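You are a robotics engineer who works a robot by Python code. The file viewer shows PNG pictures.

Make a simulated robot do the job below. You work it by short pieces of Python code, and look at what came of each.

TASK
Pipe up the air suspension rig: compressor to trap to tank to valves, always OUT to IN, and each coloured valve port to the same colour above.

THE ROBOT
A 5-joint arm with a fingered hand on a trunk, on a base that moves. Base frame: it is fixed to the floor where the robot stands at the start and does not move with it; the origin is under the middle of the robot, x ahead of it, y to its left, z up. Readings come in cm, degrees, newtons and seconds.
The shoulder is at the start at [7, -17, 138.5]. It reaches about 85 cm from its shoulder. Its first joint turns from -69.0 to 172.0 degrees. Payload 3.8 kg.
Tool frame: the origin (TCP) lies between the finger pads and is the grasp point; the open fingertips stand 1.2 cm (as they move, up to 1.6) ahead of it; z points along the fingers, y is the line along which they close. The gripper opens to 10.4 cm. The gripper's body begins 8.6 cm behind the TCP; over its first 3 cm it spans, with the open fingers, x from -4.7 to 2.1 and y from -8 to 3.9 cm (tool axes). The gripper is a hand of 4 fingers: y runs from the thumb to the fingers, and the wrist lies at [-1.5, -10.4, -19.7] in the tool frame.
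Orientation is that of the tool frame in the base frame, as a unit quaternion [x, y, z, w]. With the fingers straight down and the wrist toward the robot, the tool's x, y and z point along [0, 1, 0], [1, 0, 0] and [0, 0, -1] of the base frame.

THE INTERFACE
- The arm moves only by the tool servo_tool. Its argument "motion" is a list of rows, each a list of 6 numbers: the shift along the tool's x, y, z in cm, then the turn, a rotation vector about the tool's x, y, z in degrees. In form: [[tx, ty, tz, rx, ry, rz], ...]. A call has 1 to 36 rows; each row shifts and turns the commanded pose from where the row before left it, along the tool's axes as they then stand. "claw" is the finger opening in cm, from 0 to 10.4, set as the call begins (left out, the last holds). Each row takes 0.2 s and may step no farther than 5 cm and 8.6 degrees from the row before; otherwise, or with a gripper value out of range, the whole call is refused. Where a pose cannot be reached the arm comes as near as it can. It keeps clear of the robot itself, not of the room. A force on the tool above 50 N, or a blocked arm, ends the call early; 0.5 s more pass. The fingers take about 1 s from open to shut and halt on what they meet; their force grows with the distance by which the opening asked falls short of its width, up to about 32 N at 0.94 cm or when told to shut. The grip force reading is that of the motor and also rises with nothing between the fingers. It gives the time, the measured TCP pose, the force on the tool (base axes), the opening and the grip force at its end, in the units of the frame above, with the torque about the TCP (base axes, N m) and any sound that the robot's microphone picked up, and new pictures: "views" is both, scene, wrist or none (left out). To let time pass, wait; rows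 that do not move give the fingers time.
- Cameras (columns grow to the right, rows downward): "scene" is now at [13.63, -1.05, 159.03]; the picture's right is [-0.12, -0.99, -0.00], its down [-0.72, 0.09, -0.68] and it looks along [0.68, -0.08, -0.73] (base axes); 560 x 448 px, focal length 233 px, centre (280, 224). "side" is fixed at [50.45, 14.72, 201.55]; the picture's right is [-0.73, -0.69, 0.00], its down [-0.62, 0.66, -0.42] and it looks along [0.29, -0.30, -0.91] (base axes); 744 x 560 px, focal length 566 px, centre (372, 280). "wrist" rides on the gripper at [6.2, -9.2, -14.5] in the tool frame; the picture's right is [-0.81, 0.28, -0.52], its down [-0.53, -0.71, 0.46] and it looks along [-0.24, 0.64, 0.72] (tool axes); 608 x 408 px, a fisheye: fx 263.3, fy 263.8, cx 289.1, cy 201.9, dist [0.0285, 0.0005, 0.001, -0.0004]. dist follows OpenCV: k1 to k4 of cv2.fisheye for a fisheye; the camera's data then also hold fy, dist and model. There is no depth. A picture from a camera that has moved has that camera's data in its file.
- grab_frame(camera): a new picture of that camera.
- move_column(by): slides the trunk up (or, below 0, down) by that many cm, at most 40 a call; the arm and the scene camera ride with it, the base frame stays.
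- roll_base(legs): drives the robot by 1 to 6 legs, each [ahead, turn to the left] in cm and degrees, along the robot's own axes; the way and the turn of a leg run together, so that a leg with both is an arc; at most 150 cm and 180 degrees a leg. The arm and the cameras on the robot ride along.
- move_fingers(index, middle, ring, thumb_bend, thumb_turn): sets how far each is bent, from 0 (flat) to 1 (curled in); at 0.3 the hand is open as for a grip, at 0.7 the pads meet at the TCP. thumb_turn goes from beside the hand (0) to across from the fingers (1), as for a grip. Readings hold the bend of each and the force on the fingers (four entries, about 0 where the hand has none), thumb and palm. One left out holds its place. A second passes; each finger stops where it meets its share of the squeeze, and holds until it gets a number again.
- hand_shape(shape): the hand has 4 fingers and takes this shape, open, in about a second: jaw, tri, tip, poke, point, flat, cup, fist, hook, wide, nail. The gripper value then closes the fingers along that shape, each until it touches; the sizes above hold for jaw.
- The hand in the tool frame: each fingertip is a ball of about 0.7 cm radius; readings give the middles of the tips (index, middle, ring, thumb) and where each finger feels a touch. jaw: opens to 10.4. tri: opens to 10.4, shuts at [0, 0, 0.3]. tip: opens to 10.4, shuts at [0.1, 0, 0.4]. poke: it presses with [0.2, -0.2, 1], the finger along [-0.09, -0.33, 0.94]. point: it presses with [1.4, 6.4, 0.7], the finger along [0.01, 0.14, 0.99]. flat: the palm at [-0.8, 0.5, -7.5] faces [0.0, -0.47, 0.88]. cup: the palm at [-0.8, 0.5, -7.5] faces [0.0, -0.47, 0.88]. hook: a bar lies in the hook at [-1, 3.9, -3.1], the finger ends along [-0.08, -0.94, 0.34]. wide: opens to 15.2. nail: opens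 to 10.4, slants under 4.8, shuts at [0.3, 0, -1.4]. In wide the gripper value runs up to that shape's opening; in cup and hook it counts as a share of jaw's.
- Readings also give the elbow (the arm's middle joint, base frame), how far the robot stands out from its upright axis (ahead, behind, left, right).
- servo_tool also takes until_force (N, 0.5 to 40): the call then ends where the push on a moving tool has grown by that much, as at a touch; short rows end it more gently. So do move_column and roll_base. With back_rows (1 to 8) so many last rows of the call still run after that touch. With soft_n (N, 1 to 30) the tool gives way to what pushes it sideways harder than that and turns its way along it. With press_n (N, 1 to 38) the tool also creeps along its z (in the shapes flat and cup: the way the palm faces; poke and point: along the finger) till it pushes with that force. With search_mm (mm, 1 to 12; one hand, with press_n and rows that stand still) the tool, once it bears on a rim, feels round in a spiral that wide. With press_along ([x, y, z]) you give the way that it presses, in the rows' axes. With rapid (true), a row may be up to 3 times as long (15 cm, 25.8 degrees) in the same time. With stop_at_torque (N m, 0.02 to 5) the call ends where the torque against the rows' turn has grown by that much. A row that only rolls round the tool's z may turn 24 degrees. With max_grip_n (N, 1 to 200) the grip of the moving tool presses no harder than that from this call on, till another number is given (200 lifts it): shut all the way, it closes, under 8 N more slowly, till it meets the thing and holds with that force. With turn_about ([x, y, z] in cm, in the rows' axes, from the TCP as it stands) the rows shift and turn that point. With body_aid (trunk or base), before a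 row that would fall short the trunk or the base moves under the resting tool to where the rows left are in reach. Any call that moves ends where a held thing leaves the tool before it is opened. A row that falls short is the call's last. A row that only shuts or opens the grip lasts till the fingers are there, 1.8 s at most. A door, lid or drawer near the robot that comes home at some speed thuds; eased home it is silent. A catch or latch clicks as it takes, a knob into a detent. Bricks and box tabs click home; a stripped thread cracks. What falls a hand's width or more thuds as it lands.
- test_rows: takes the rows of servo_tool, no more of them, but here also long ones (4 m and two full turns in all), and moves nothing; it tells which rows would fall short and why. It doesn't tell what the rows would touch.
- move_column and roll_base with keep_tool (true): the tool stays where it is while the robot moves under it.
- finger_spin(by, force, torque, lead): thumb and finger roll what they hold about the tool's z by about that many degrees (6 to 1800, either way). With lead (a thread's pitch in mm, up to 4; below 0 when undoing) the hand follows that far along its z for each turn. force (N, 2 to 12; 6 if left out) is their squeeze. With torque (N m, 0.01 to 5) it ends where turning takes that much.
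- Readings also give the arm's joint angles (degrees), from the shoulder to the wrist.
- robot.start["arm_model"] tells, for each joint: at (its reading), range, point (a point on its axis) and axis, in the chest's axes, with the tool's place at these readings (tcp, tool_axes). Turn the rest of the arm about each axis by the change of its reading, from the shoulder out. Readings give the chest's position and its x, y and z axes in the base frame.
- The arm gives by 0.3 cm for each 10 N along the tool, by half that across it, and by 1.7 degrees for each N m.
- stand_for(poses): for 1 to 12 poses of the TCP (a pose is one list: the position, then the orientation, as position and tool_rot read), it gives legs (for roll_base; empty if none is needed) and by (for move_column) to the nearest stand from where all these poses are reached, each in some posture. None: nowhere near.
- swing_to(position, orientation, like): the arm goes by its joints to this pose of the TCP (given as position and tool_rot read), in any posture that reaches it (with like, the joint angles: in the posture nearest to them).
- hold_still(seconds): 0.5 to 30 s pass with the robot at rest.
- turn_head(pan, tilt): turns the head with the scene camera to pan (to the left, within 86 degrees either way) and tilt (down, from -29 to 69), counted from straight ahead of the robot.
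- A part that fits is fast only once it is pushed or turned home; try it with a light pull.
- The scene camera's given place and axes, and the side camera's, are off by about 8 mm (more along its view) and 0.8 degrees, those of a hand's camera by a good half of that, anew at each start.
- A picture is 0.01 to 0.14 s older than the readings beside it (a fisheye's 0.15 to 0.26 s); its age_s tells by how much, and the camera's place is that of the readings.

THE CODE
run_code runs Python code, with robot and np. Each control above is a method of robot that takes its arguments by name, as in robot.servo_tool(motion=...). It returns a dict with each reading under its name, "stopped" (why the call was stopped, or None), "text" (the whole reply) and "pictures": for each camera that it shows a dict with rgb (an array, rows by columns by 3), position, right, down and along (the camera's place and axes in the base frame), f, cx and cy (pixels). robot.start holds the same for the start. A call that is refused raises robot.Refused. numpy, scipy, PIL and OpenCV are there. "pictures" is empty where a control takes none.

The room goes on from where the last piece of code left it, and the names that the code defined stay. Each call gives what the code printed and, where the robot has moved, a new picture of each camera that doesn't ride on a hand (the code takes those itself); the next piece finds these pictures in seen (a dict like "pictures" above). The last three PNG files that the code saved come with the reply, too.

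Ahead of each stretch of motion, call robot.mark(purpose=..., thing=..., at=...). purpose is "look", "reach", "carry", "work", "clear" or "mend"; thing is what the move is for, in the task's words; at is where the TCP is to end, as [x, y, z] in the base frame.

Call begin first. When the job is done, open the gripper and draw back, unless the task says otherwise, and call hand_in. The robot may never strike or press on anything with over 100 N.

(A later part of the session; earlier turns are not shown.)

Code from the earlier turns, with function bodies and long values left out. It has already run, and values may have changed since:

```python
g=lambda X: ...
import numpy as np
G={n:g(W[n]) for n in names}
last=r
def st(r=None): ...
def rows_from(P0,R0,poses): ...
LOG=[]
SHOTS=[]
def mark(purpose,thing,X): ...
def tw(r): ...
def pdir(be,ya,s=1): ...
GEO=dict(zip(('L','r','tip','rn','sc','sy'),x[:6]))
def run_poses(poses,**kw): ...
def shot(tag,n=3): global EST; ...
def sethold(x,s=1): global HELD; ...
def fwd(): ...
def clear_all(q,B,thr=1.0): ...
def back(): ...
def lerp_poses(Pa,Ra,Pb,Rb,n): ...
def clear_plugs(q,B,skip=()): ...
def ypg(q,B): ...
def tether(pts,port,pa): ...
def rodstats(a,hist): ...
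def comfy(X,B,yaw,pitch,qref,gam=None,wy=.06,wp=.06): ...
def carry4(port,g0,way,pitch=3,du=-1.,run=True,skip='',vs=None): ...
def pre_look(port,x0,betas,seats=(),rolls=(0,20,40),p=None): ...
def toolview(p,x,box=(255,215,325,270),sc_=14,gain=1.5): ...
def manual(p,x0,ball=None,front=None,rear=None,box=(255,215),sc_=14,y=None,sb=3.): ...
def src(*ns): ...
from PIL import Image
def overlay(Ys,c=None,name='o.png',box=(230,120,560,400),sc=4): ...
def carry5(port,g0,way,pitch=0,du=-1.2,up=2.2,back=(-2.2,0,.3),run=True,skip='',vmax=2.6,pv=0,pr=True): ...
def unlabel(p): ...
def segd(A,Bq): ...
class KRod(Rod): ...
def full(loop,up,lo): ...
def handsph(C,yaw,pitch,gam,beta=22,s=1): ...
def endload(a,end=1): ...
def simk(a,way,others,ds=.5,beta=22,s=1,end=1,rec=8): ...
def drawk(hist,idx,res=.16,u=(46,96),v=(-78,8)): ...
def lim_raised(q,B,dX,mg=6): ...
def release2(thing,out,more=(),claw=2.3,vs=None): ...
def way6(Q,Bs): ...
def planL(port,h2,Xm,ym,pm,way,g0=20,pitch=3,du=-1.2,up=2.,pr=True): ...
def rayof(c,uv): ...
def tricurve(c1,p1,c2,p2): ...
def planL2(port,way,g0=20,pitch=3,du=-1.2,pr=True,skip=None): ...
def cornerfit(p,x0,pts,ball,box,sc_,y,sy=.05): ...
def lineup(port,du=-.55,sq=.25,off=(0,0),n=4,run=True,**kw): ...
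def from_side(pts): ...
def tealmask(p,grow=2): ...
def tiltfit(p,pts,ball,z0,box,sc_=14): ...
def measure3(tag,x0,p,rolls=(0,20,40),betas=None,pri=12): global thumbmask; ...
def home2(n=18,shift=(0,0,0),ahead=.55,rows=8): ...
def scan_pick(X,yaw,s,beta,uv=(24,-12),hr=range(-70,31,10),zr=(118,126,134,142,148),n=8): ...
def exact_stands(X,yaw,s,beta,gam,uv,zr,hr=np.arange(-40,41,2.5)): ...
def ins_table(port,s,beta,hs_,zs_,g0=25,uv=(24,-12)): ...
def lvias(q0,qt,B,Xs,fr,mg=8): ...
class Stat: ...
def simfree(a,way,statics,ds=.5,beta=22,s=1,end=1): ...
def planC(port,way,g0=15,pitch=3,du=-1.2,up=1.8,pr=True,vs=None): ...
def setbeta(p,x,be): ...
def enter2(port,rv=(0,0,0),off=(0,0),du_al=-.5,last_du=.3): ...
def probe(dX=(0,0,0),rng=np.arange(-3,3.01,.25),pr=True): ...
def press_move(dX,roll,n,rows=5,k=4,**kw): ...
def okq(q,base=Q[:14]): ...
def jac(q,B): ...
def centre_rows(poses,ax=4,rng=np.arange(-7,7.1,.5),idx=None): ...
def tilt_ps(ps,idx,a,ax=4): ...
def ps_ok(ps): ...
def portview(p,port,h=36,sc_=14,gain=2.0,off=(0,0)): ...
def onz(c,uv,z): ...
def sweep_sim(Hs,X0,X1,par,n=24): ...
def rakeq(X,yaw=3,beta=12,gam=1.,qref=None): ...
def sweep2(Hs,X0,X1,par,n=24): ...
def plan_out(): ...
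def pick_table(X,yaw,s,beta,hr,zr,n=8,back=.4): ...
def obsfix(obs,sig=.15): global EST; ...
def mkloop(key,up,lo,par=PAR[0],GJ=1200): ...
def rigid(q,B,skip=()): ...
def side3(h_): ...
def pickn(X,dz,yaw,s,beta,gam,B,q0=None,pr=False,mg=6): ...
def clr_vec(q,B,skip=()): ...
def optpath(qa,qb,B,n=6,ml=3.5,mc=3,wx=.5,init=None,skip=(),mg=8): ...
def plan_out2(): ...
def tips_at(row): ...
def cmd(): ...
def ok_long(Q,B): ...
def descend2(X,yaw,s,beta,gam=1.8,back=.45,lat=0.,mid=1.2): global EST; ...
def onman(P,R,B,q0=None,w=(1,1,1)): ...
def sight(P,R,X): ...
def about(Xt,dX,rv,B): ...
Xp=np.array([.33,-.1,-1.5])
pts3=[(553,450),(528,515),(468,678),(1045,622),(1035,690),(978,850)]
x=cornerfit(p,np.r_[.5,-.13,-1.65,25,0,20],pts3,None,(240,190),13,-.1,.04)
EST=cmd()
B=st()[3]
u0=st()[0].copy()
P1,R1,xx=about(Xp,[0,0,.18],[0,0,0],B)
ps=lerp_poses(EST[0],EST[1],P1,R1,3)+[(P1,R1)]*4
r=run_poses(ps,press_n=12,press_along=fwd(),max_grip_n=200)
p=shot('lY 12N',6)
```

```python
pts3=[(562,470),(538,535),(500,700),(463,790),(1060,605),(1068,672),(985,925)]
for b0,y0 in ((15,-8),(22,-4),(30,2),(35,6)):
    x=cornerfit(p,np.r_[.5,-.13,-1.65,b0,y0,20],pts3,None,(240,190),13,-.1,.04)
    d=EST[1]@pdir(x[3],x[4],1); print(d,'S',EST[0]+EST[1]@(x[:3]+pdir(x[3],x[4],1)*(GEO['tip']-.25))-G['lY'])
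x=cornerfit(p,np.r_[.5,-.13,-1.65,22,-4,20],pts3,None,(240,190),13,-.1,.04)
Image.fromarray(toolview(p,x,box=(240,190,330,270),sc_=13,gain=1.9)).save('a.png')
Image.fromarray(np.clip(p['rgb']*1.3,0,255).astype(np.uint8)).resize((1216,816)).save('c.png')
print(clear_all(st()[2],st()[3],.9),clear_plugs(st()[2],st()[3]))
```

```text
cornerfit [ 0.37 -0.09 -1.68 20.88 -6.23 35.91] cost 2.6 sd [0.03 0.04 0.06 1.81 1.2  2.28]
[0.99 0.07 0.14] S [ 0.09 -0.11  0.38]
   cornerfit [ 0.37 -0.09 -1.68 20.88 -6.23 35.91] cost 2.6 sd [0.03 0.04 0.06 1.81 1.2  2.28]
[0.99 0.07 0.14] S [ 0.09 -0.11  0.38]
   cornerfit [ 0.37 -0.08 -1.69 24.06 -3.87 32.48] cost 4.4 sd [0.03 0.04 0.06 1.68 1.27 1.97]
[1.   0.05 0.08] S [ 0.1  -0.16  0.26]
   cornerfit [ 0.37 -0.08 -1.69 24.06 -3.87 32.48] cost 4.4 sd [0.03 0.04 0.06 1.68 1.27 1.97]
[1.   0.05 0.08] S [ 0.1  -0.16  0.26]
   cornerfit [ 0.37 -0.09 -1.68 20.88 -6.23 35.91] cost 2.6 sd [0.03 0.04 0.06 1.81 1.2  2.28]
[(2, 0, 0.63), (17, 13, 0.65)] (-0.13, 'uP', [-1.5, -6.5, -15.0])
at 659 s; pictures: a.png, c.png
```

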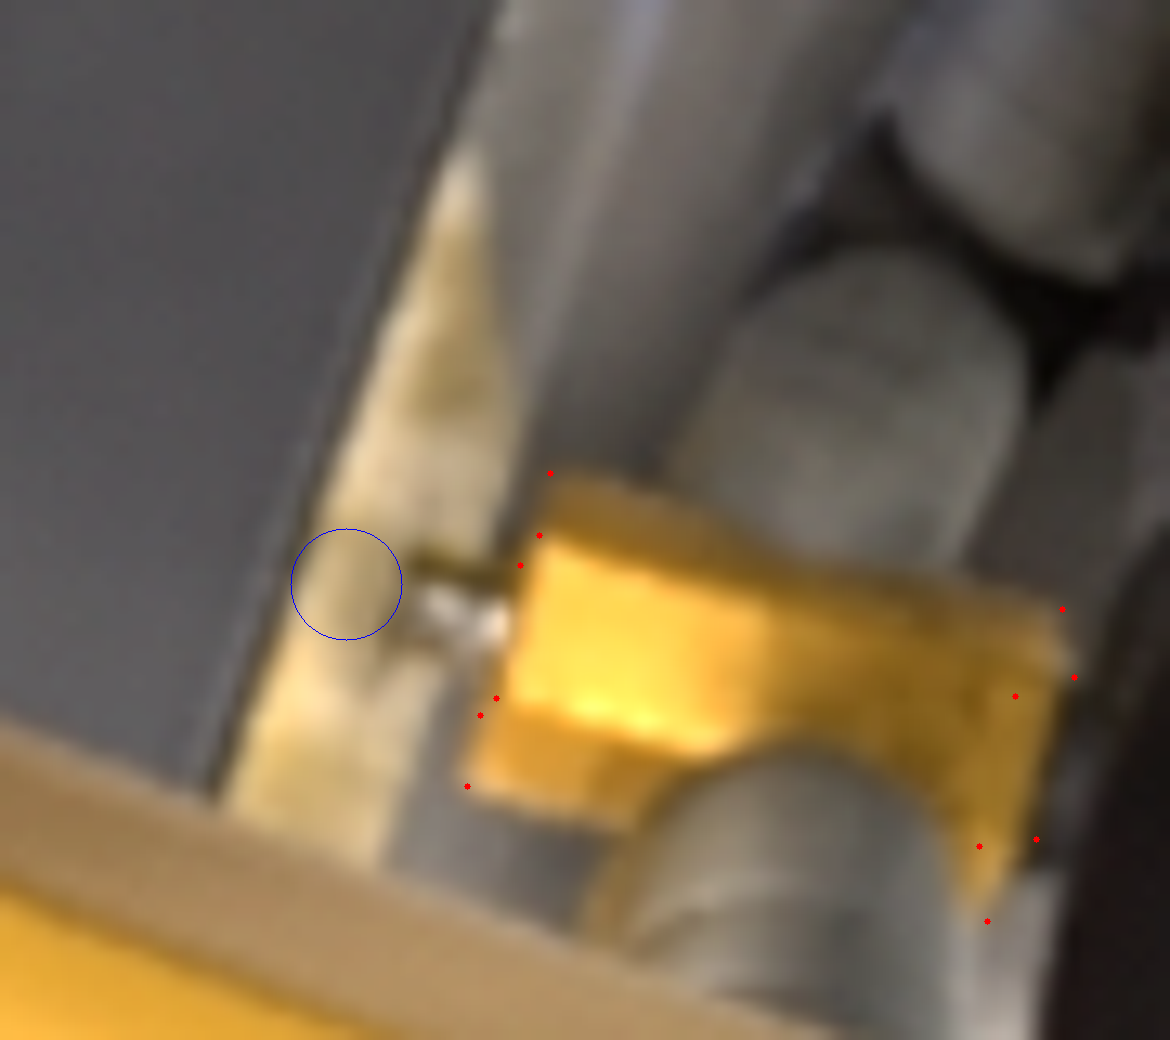

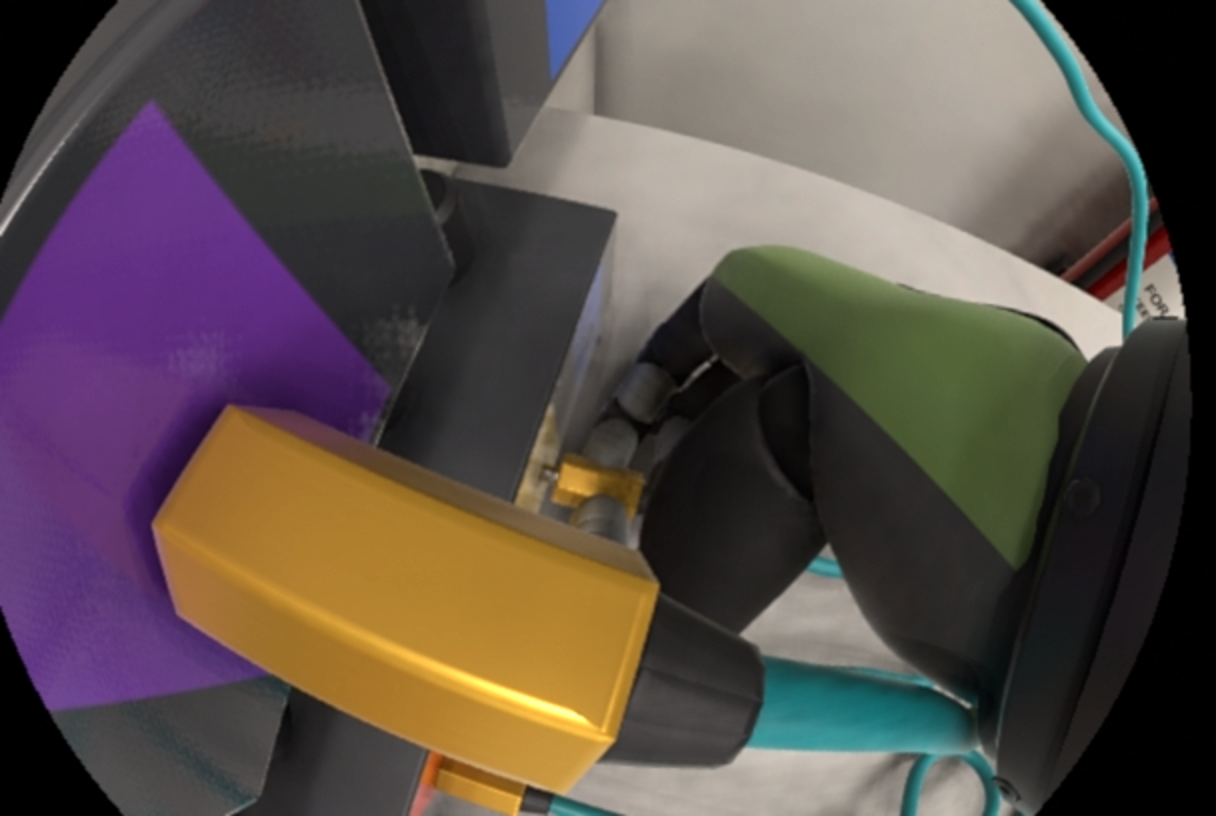

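```python
sethold(x,1)
EST=cmd(); B=st()[3]; u0=st()[0].copy()
P1,R1,xx=about(Xp,[0,.15,.19],[0,0,0],B); print(xx)
ps=lerp_poses(EST[0],EST[1],P1,R1,2)+[(P1,R1)]*7
print(robot.test_rows(motion=rows_from(EST[0],EST[1],ps))['text'][:60])
r=run_poses(ps,press_n=18,press_along=fwd(),max_grip_n=200); tw(r); print(g(r['mean force']),g(r['wrist_torque']),st()[0]-u0,r.get('heard'))
p=shot('lY 18N',6)
Image.fromarray(np.clip(p['rgb']*1.7,0,255).astype(np.uint8)).crop((240,190,330,270)).resize((90*13,80*13),Image.LANCZOS).save('b.png')
```

```text
cmd-EST [0.54 0.21 0.33] [-0.24 -0.12  0.22]
[ 0.7  -0.04  0.04]
every row is in reach
fingertips at the last pose, as now be
t=661.0 stop=None P=[ 91.5  -59.41  86.22] q=[ 62.1  13.8  31.6 -67.6  80.2] B=[ 23.82 -12.17 -12.2  119.27] F=[-16.8  -4.3  -4.8] w=0.63 gf=31.2 {'mean force': [-13.98, -7.78, -5.18], 'touch': [[0.36, 0.61, -1.33], None, None, [0.04, -0.65, -1.54]], "joints allow a turn about the tool's z of": [0.0, 0.0], 'heard': 'snap'}
   err [-0.02 -0.34 -0.43] [ 0.25 -0.04 -0.32]
   touch w [array([ 91.22, -60.5 ,  87.23]), None, None, array([ 90.83, -59.36,  87.75])] balls [array([ 91.21, -60.9 ,  87.14]), array([ 90.81, -59.06,  88.1 ])] ff [33.1, 0.1, 0.0, 0.1, 27.8, 0.0]
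[-15.28  -4.76  -5.18] [ 0.12 -0.41 -0.07] [ 0.49 -0.01  0.09] snap
at 661 s; pictures: scene, side, b.png
```

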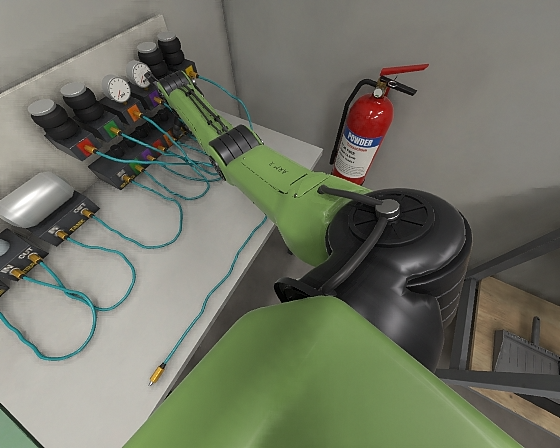

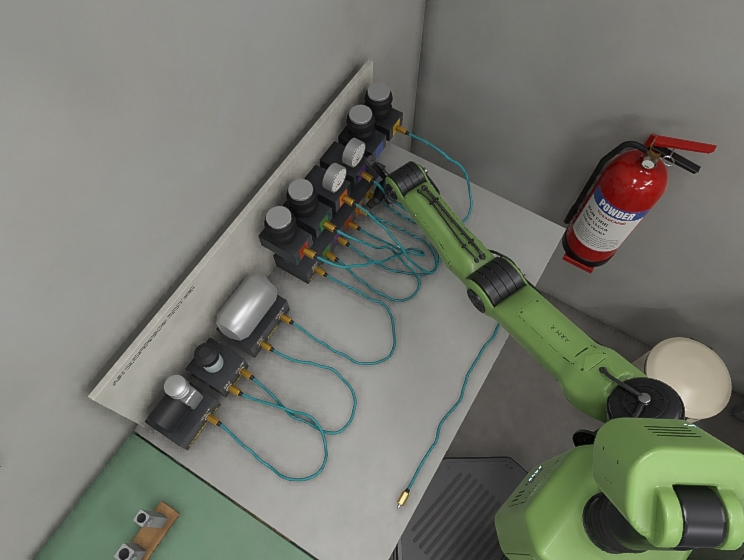

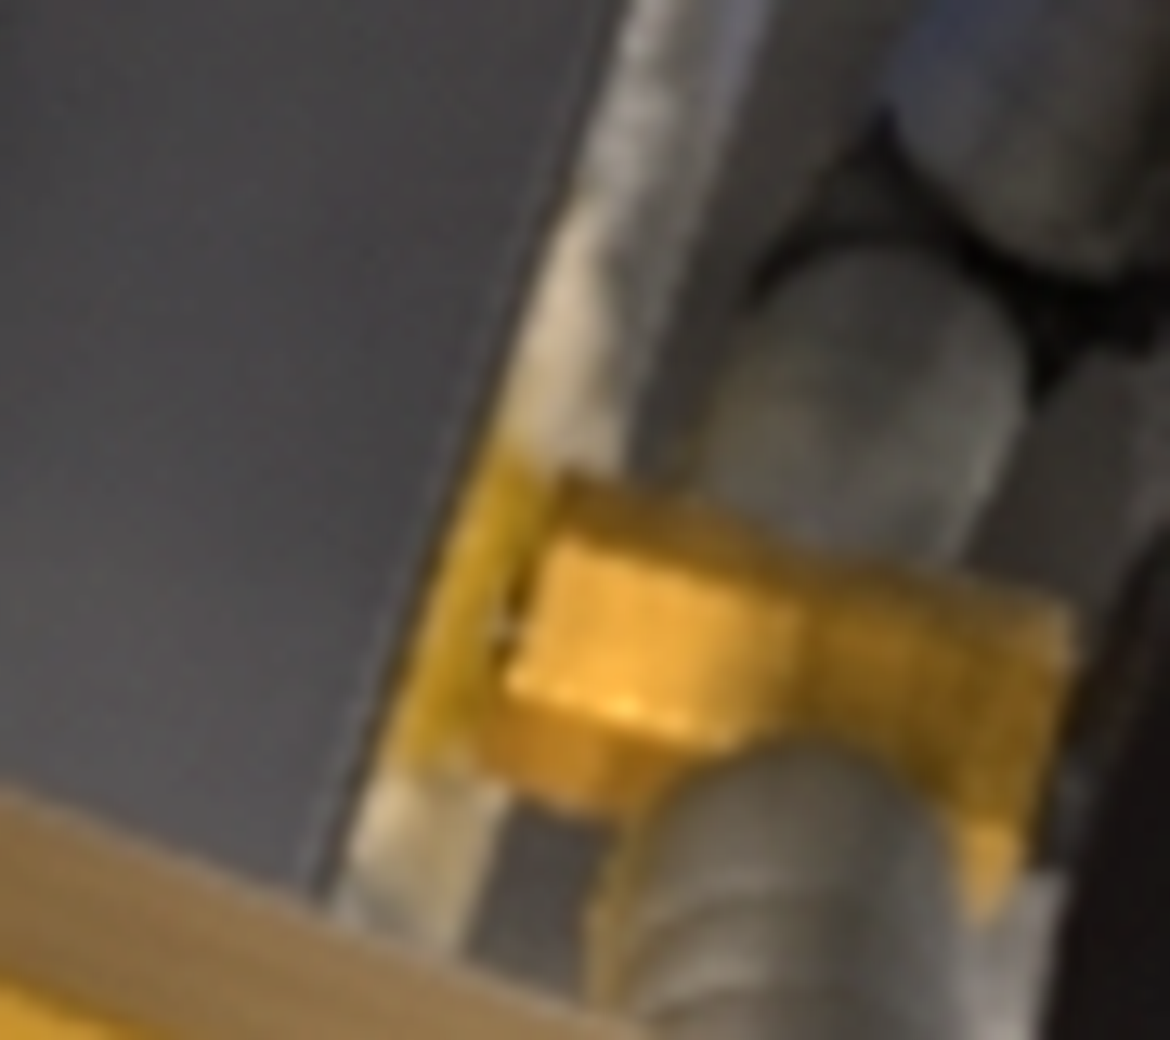

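```python
EST=cmd(); B=st()[3]; u0=st()[0].copy()
P1,R1,xx=about(Xp,[-.7,-.28,-.33],[0,0,0],B); print(xx)
ps=lerp_poses(EST[0],EST[1],P1,R1,3)+[(P1,R1)]*6
print(robot.test_rows(motion=rows_from(EST[0],EST[1],ps))['text'][:60])
r=run_poses(ps,press_n=4,press_along=back()); tw(r); print(g(r.get('mean force',r['force'])),g(r['force']),g(r['wrist_torque']),st()[0]-u0,r.get('heard'))
p=shot('lY pulled',4)
Image.fromarray(np.clip(p['rgb']*1.7,0,255).astype(np.uint8)).crop((240,190,330,270)).resize((90*13,80*13),Image.LANCZOS).save('b.png')
```

```text
cmd-EST [0.66 0.35 0.37] [-0.25  0.01  0.27]
[-0.08  0.   -0.  ]
every row is in reach
fingertips at the last pose, as now be
t=661.9 stop=None P=[ 91.31 -59.4   86.16] q=[ 59.9  14.   36.7 -70.6  80.4] B=[ 24.29 -12.06 -12.1  119.32] F=[ 1.7 -4.6 -3.5] w=0.56 gf=31.8 {'touch': [[0.43, 0.57, -1.25], None, None, [0.15, -0.66, -1.56]], 'out of reach, approached as far as the arm can': 'row 2 (row 2: the arm is stretched; short by 0.2 cm and 0.0 degrees)', "joints allow a turn about the tool's z of": [0.0, 0.0]}
   err [-0.13 -0.06 -0.1 ] [-0.09  0.36 -0.22]
   touch w [array([ 91.14, -60.42,  87.15]), None, None, array([ 90.74, -59.35,  87.76])] balls [array([ 91.1 , -60.87,  87.04]), array([ 90.74, -58.98,  87.94])] ff [32.1, 0.1, 0.0, 0.0, 27.8, 0.0]
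[ 1.69 -4.64 -3.5 ] [ 1.69 -4.64 -3.5 ] [0.2  0.06 0.01] [-0.19  0.02 -0.06] None
at 662 s; pictures: scene, side, b.png
```

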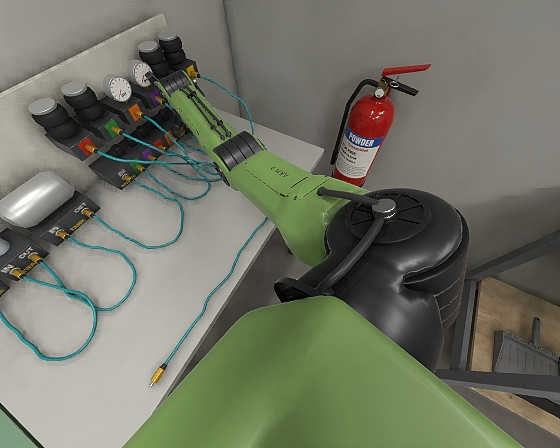

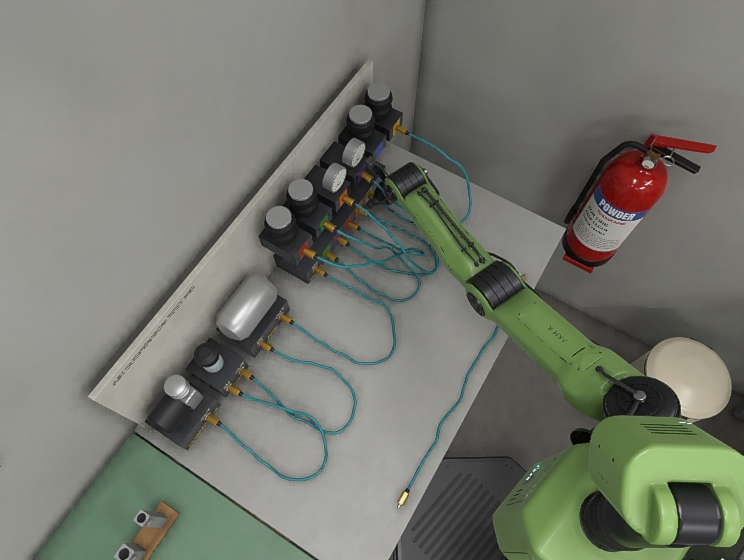

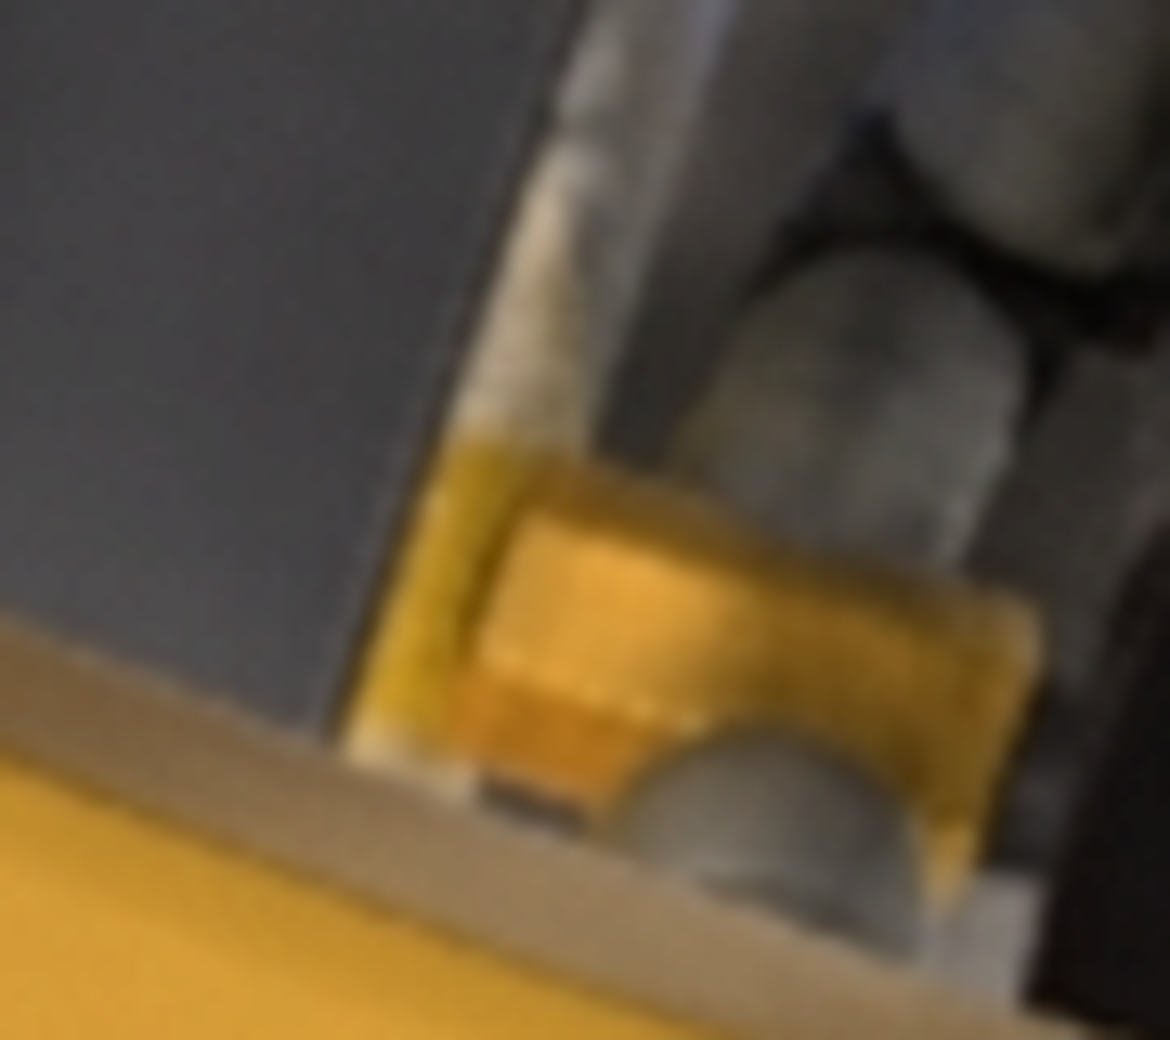

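```python
EST=cmd(); B=st()[3]; u0=st()[0].copy()
P1,R1,xx=about(Xp,[-.22,-.1,-.12],[0,0,0],B); print(xx)
ps=lerp_poses(EST[0],EST[1],P1,R1,2)+[(P1,R1)]*3
print(robot.test_rows(motion=rows_from(EST[0],EST[1],ps))['text'][:60])
r=run_poses(ps); tw(r); print(g(r.get('mean force',r['force'])),g(r['force']),g(r['wrist_torque']),st()[0]-u0,r.get('heard'))
p=shot('lY pulled',4)
Image.fromarray(np.clip(p['rgb']*1.7,0,255).astype(np.uint8)).crop((240,190,330,270)).resize((90*10,80*10),Image.LANCZOS).save('b.png')
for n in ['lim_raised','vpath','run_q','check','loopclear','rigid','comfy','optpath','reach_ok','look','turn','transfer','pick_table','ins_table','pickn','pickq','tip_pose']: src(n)
```

```text
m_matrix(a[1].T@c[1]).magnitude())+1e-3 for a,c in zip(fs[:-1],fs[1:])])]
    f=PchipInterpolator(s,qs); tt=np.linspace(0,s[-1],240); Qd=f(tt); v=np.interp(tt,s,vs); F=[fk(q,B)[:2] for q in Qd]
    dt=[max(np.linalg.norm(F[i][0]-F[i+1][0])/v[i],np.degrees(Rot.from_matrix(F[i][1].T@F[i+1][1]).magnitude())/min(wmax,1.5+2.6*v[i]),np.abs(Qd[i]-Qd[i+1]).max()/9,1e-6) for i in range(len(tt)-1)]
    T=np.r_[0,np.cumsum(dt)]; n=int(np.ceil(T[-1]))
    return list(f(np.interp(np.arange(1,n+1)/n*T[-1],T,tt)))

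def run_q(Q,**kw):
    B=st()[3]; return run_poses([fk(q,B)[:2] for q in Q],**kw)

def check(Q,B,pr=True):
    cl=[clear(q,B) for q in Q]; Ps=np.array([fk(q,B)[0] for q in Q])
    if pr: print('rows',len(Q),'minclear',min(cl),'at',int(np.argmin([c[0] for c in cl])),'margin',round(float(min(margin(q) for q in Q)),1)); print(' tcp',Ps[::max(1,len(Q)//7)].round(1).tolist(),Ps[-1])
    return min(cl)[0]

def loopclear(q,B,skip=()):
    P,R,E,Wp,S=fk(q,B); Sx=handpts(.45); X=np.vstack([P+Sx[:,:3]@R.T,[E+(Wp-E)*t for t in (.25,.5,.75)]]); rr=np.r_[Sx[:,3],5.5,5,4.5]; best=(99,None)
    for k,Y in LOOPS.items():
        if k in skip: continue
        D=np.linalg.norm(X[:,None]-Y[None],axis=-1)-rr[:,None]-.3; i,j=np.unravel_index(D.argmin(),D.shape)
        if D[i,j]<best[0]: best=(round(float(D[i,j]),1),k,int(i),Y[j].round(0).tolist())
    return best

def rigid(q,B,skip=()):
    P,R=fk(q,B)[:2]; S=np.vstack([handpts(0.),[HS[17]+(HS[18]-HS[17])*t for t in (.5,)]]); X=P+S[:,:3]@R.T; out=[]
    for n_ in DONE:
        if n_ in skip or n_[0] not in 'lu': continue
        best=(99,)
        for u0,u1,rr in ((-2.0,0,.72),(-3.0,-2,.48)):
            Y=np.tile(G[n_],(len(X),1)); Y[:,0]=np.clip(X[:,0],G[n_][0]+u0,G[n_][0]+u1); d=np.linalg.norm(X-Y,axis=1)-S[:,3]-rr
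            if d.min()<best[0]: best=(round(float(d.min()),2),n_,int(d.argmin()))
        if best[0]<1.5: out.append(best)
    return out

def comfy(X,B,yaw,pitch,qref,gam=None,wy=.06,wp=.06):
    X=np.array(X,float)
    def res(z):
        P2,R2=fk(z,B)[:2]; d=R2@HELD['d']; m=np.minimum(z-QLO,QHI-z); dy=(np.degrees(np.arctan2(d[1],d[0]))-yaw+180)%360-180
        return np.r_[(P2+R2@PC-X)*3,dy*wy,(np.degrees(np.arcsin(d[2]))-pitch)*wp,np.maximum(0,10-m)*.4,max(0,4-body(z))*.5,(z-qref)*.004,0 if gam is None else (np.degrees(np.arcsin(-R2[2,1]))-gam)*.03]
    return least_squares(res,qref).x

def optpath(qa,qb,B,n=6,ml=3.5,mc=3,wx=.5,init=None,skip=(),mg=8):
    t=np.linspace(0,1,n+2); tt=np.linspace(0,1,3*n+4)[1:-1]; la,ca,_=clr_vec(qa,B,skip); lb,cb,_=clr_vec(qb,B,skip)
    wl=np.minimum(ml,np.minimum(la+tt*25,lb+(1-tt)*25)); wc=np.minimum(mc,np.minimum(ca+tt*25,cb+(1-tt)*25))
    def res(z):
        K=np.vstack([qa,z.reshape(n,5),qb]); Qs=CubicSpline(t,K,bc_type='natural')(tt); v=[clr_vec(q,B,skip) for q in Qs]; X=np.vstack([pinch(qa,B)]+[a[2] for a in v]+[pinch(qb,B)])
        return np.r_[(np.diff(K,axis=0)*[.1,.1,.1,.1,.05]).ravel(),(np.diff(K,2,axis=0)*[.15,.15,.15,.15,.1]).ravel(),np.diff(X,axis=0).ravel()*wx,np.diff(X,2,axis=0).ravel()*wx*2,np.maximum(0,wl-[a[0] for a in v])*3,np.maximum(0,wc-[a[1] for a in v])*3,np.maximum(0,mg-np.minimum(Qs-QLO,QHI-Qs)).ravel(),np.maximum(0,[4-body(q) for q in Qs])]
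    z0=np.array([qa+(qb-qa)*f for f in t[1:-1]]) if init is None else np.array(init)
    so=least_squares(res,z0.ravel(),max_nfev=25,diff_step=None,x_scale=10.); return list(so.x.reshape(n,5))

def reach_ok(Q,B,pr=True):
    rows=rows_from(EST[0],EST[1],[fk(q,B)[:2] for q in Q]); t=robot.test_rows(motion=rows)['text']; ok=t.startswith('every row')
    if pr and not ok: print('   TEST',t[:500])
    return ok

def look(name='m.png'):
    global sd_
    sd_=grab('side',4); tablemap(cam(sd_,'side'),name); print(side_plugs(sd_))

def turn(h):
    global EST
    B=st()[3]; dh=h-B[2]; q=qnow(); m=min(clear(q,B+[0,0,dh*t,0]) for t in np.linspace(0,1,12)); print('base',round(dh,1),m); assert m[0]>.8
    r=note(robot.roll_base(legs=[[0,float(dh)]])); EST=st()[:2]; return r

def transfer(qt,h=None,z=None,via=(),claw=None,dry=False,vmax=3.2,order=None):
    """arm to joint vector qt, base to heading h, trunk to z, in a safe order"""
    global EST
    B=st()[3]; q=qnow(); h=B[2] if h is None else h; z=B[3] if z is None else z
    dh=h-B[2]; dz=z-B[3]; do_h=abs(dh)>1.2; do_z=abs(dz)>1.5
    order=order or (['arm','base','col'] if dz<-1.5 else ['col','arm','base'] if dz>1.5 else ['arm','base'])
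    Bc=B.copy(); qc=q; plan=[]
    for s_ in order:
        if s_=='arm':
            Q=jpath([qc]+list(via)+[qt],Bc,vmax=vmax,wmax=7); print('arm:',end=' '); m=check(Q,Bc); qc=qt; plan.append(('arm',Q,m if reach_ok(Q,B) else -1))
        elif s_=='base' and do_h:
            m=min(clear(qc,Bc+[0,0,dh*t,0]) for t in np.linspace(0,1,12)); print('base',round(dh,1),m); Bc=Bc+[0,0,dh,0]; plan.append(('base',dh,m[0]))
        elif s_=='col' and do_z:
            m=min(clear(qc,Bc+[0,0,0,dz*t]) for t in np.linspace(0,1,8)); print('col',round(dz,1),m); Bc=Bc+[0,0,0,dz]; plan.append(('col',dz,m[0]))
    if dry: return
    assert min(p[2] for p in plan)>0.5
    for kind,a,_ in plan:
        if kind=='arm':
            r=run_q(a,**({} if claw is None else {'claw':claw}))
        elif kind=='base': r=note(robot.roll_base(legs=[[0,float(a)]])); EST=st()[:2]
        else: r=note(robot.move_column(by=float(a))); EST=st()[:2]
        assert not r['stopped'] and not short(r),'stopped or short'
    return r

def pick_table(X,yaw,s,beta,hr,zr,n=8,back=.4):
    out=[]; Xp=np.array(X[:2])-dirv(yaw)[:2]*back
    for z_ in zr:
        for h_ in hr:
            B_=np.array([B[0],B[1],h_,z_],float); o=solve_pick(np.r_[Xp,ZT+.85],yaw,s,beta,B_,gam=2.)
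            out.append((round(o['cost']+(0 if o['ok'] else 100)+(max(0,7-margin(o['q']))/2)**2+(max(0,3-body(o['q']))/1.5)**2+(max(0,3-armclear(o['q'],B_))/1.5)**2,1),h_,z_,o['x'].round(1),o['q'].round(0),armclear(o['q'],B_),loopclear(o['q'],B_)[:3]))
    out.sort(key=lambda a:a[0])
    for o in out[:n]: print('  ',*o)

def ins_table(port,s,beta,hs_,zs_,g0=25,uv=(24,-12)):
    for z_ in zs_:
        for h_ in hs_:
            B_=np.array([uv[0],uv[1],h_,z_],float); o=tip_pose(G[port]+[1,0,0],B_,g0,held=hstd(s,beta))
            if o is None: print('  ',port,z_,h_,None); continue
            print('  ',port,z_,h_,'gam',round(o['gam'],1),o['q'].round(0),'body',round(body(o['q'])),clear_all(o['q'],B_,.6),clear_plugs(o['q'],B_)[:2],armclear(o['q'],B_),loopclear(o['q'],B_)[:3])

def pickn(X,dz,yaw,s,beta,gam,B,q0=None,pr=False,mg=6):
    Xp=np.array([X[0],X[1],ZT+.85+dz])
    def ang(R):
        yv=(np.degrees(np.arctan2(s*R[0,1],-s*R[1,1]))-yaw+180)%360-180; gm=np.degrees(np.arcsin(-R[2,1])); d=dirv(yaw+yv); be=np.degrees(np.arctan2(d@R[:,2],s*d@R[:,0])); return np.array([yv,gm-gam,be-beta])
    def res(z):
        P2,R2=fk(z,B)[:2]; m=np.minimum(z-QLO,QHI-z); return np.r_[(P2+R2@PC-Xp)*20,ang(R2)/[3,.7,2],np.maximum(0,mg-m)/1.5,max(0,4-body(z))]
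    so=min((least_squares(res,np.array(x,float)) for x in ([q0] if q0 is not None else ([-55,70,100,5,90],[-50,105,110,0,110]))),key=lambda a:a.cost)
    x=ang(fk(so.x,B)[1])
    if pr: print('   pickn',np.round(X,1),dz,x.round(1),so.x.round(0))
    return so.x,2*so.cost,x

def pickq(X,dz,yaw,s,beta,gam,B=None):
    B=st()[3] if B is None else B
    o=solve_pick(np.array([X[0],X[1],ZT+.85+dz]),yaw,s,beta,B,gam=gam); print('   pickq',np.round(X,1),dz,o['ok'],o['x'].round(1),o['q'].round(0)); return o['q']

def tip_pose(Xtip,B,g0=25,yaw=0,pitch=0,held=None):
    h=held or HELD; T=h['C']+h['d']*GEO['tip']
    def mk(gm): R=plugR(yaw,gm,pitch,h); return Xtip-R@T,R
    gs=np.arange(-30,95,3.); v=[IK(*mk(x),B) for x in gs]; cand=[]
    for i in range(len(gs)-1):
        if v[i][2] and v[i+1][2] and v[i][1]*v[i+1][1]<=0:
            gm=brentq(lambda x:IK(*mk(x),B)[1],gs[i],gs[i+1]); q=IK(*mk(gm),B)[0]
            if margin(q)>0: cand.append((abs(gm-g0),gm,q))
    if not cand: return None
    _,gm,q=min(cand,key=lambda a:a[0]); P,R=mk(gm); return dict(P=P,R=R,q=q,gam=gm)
at 663 s; pictures: scene, side, b.png
```

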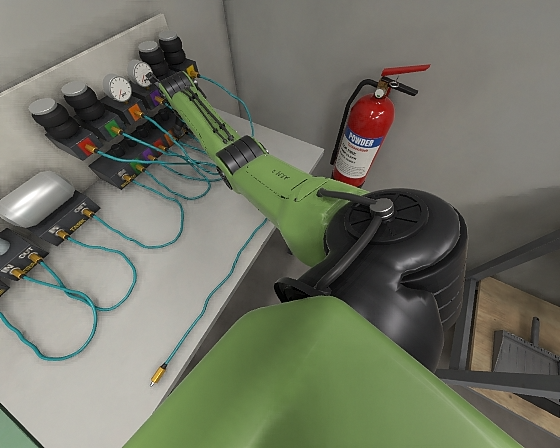

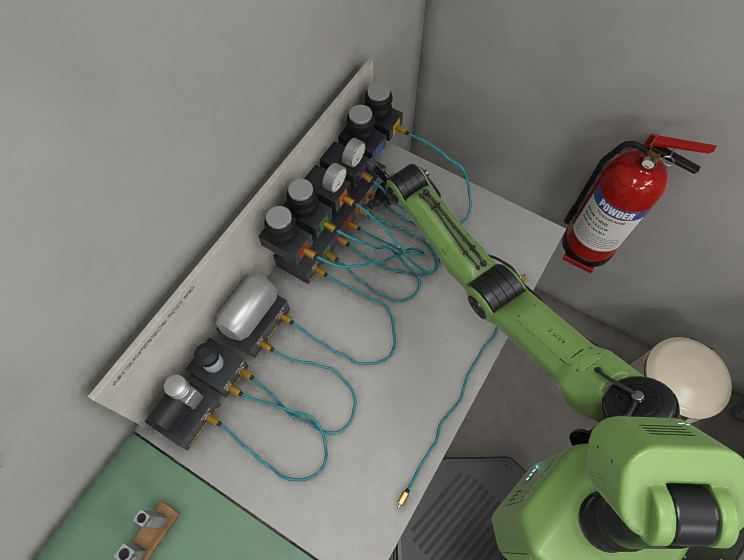

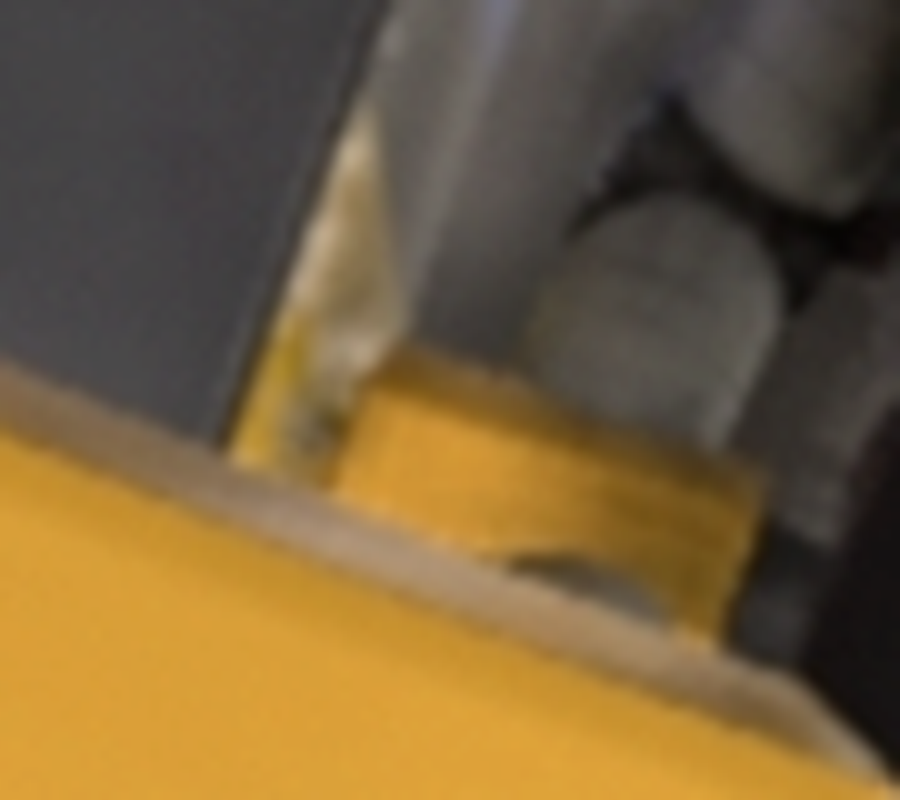

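```python
for r_ in LOG[-4:]:
    print(round(r_['time_s'],1), g(r_['force']).round(2), g(r_['mean force']).round(2) if 'mean force' in r_ else None, g(r_['wrist_torque']).round(3), g(r_['position']).round(2), r_.get('heard'),r_['fingertips'][0],r_['fingertips'][3])
print(last['text'])
ims=[]
for s_ in SHOTS[-4:]:
    im=np.clip(s_['rgb']*1.9,0,255).astype(np.uint8)
    ims.append(np.array(Image.fromarray(im).crop((255,195,330,265)).resize((600,560),Image.BICUBIC)))
Image.fromarray(np.vstack([np.hstack(ims[:2]),np.hstack(ims[2:])])).save('a.png')
Image.fromarray(np.clip(p['rgb']*1.3,0,255).astype(np.uint8)).resize((1216,816)).save('c.png')
```

```text
659.0 [-10.97  -2.61  -5.4 ] [-10.23  -2.49  -4.26] [ 0.11 -0.24 -0.03] [ 91.01 -59.4   86.13] None [0.35, 1.01, -1.39] [0.12, -1.06, -1.73]
661.0 [-16.85  -4.35  -4.8 ] [-15.28  -4.76  -5.18] [ 0.12 -0.41 -0.07] [ 91.5  -59.41  86.22] snap [0.38, 1.01, -1.4] [0.12, -1.06, -1.73]
661.9 [ 1.69 -4.64 -3.5 ] None [0.2  0.06 0.01] [ 91.31 -59.4   86.16] None [0.42, 1.03, -1.33] [0.17, -1.07, -1.58]
663.3 [ 8.53 -0.25 -2.  ] [ 9.03 -0.19 -2.14] [0.11 0.22 0.13] [ 90.89 -59.43  86.2 ] None [0.35, 0.99, -1.27] [0.25, -1.14, -1.54]
time_s: 663.3
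position: [101.13, -39.58, 86.2]
tool_rot: [0.954, 0.063, 0.209, -0.205]
force: [8.4, 1.5, -2.0]
mean force: [8.88, 1.66, -2.14]
wrist_torque: [0.06, 0.24, 0.13]
grip_width: 0.48
grasp_force: 31.7
shape: nail
bend: [0.75, 1.0, 1.0, 1.0, 1.0]
finger forces: [30.2, 0.0, 0.0, 0.0, 27.8, 0.1]
fingertips: [[0.35, 0.99, -1.27], [-0.76, -0.18, -5.8], [-2.45, -0.37, -6.64], [0.25, -1.14, -1.54]]
touch: [[0.38, 0.57, -1.26], -, -, [0.3, -0.66, -1.42]]
joint angles: [58.2, 14.2, 0.0, 39.8, 0.0, -71.5, 80.2]
elbow: [62.37, -32.3, 104.26]
joints allow a turn about the tool's z of: [0.0, 0.0]
trunk travel left (down, up): [-64.5, 29.5]
robot x, y, heading: [25.97, -7.25, -0.4]
stands out: [76.7, 27.2, 30.9, 39.8]
chest position: [26.29, -6.85, 119.19]
chest axes: [[1.0, -0.0063, -0.0018], [0.0063, 1.0, 0.0], [0.0018, 0.0, 1.0]]
head pan, tilt: [-48.1, 59.9]
at 663 s; pictures: a.png, c.png
```

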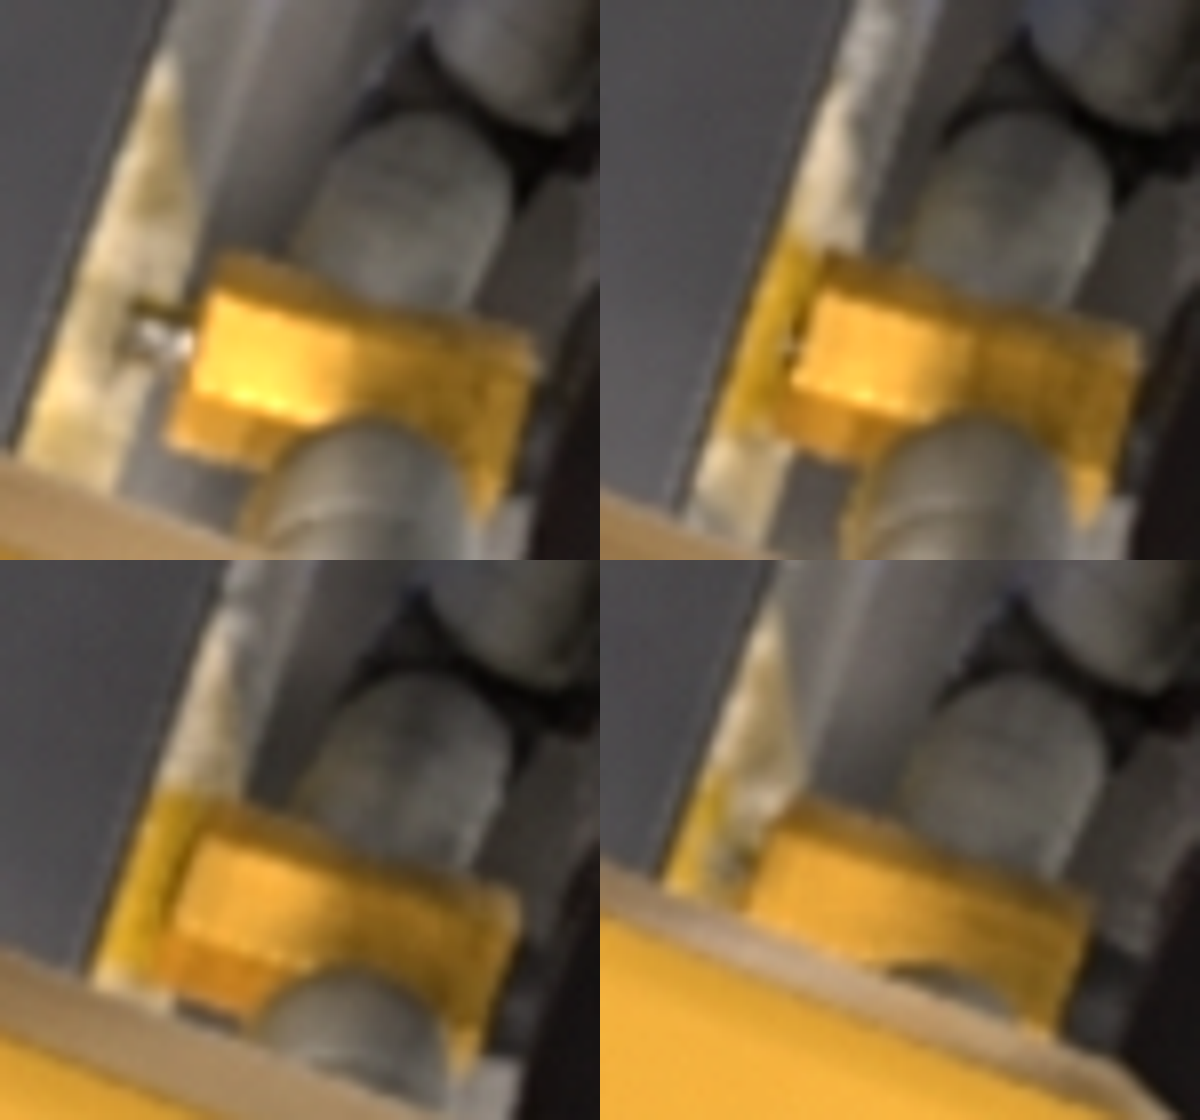

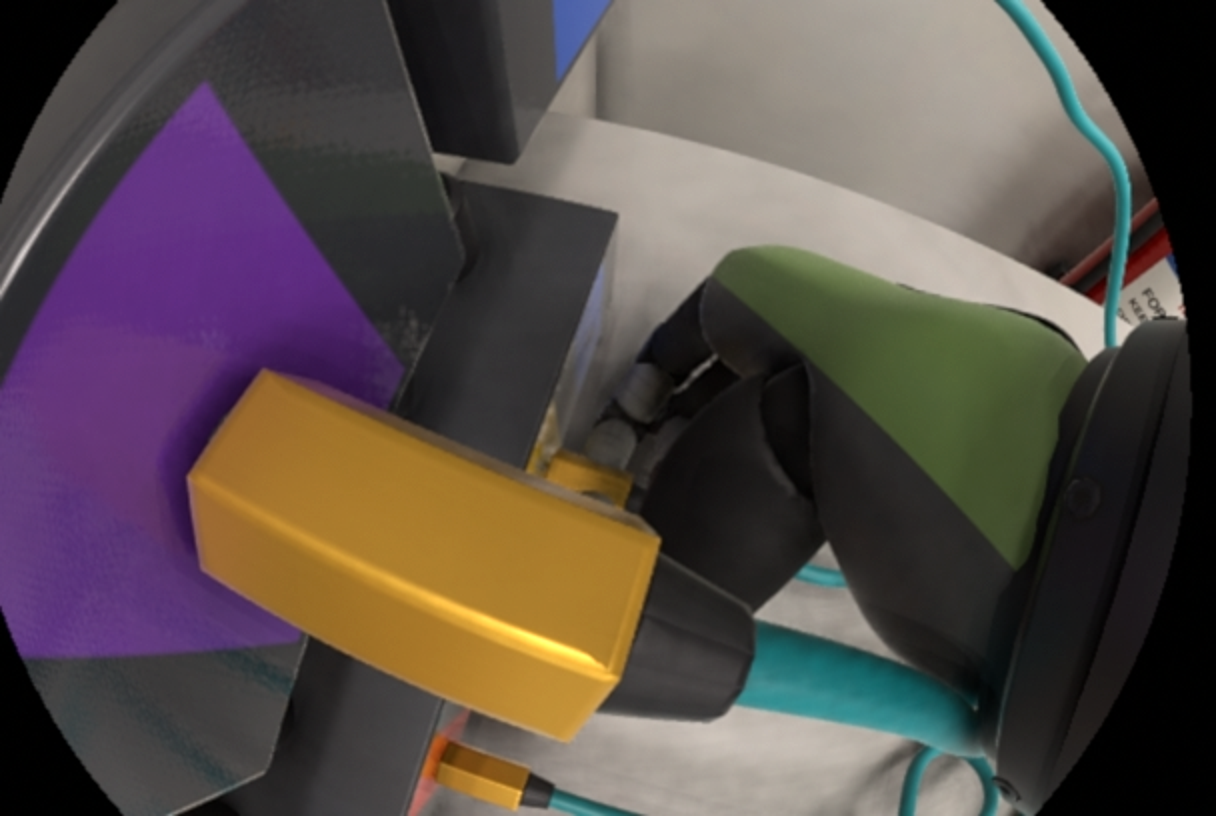

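```python
EST=cmd(); B=st()[3]; u0=st()[0].copy()
P1,R1,xx=about(Xp,[.62,-.03,-.03],[0,0,0],B); print(xx)
ps=lerp_poses(EST[0],EST[1],P1,R1,3)+[(P1,R1)]*2
print(robot.test_rows(motion=rows_from(EST[0],EST[1],ps))['text'][:60])
r=run_poses(ps); tw(r); print(g(r.get('mean force',r['force'])),g(r['force']),g(r['wrist_torque']),st()[0]-u0,r.get('heard'))
p=shot('lY reseated',4)
Image.fromarray(np.clip(p['rgb']*1.7,0,255).astype(np.uint8)).crop((240,190,330,270)).resize((90*10,80*10),Image.LANCZOS).save('b.png')
```

```text
cmd-EST [-0.08 -0.04  0.12] [-0.08 -0.05 -0.05]
[ 0.53 -0.03  0.03]
every row is in reach
fingertips at the last pose, as now be
t=664.4 stop=None P=[ 91.22 -59.51  86.21] q=[ 60.1  14.   35.8 -69.5  79.9] B=[ 23.81 -11.99 -12.23 119.13] F=[-4.6 -0.4 -3.4] w=0.47 gf=31.9 {'mean force': [-3.85, -0.49, -2.39], 'touch': [[0.38, 0.59, -1.36], None, None, [0.1, -0.54, -1.52]], "joints allow a turn about the tool's z of": [0.0, 0.0]}
   err [-0.21 -0.1  -0.15] [-0.05  0.09  0.19]
   touch w [array([ 90.95, -60.57,  87.28]), None, None, array([ 90.61, -59.54,  87.71])] balls [array([ 90.86, -60.92,  87.12]), array([ 90.44, -59.  ,  87.87])] ff [29.8, 0.0, 0.1, 0.0, 28.7, 0.1]
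[-3.87  0.31 -2.39] [-4.57 -0.37 -3.4 ] [ 0.06 -0.1   0.04] [ 0.32 -0.08  0.01] None
at 664 s; pictures: scene, side, b.png
```

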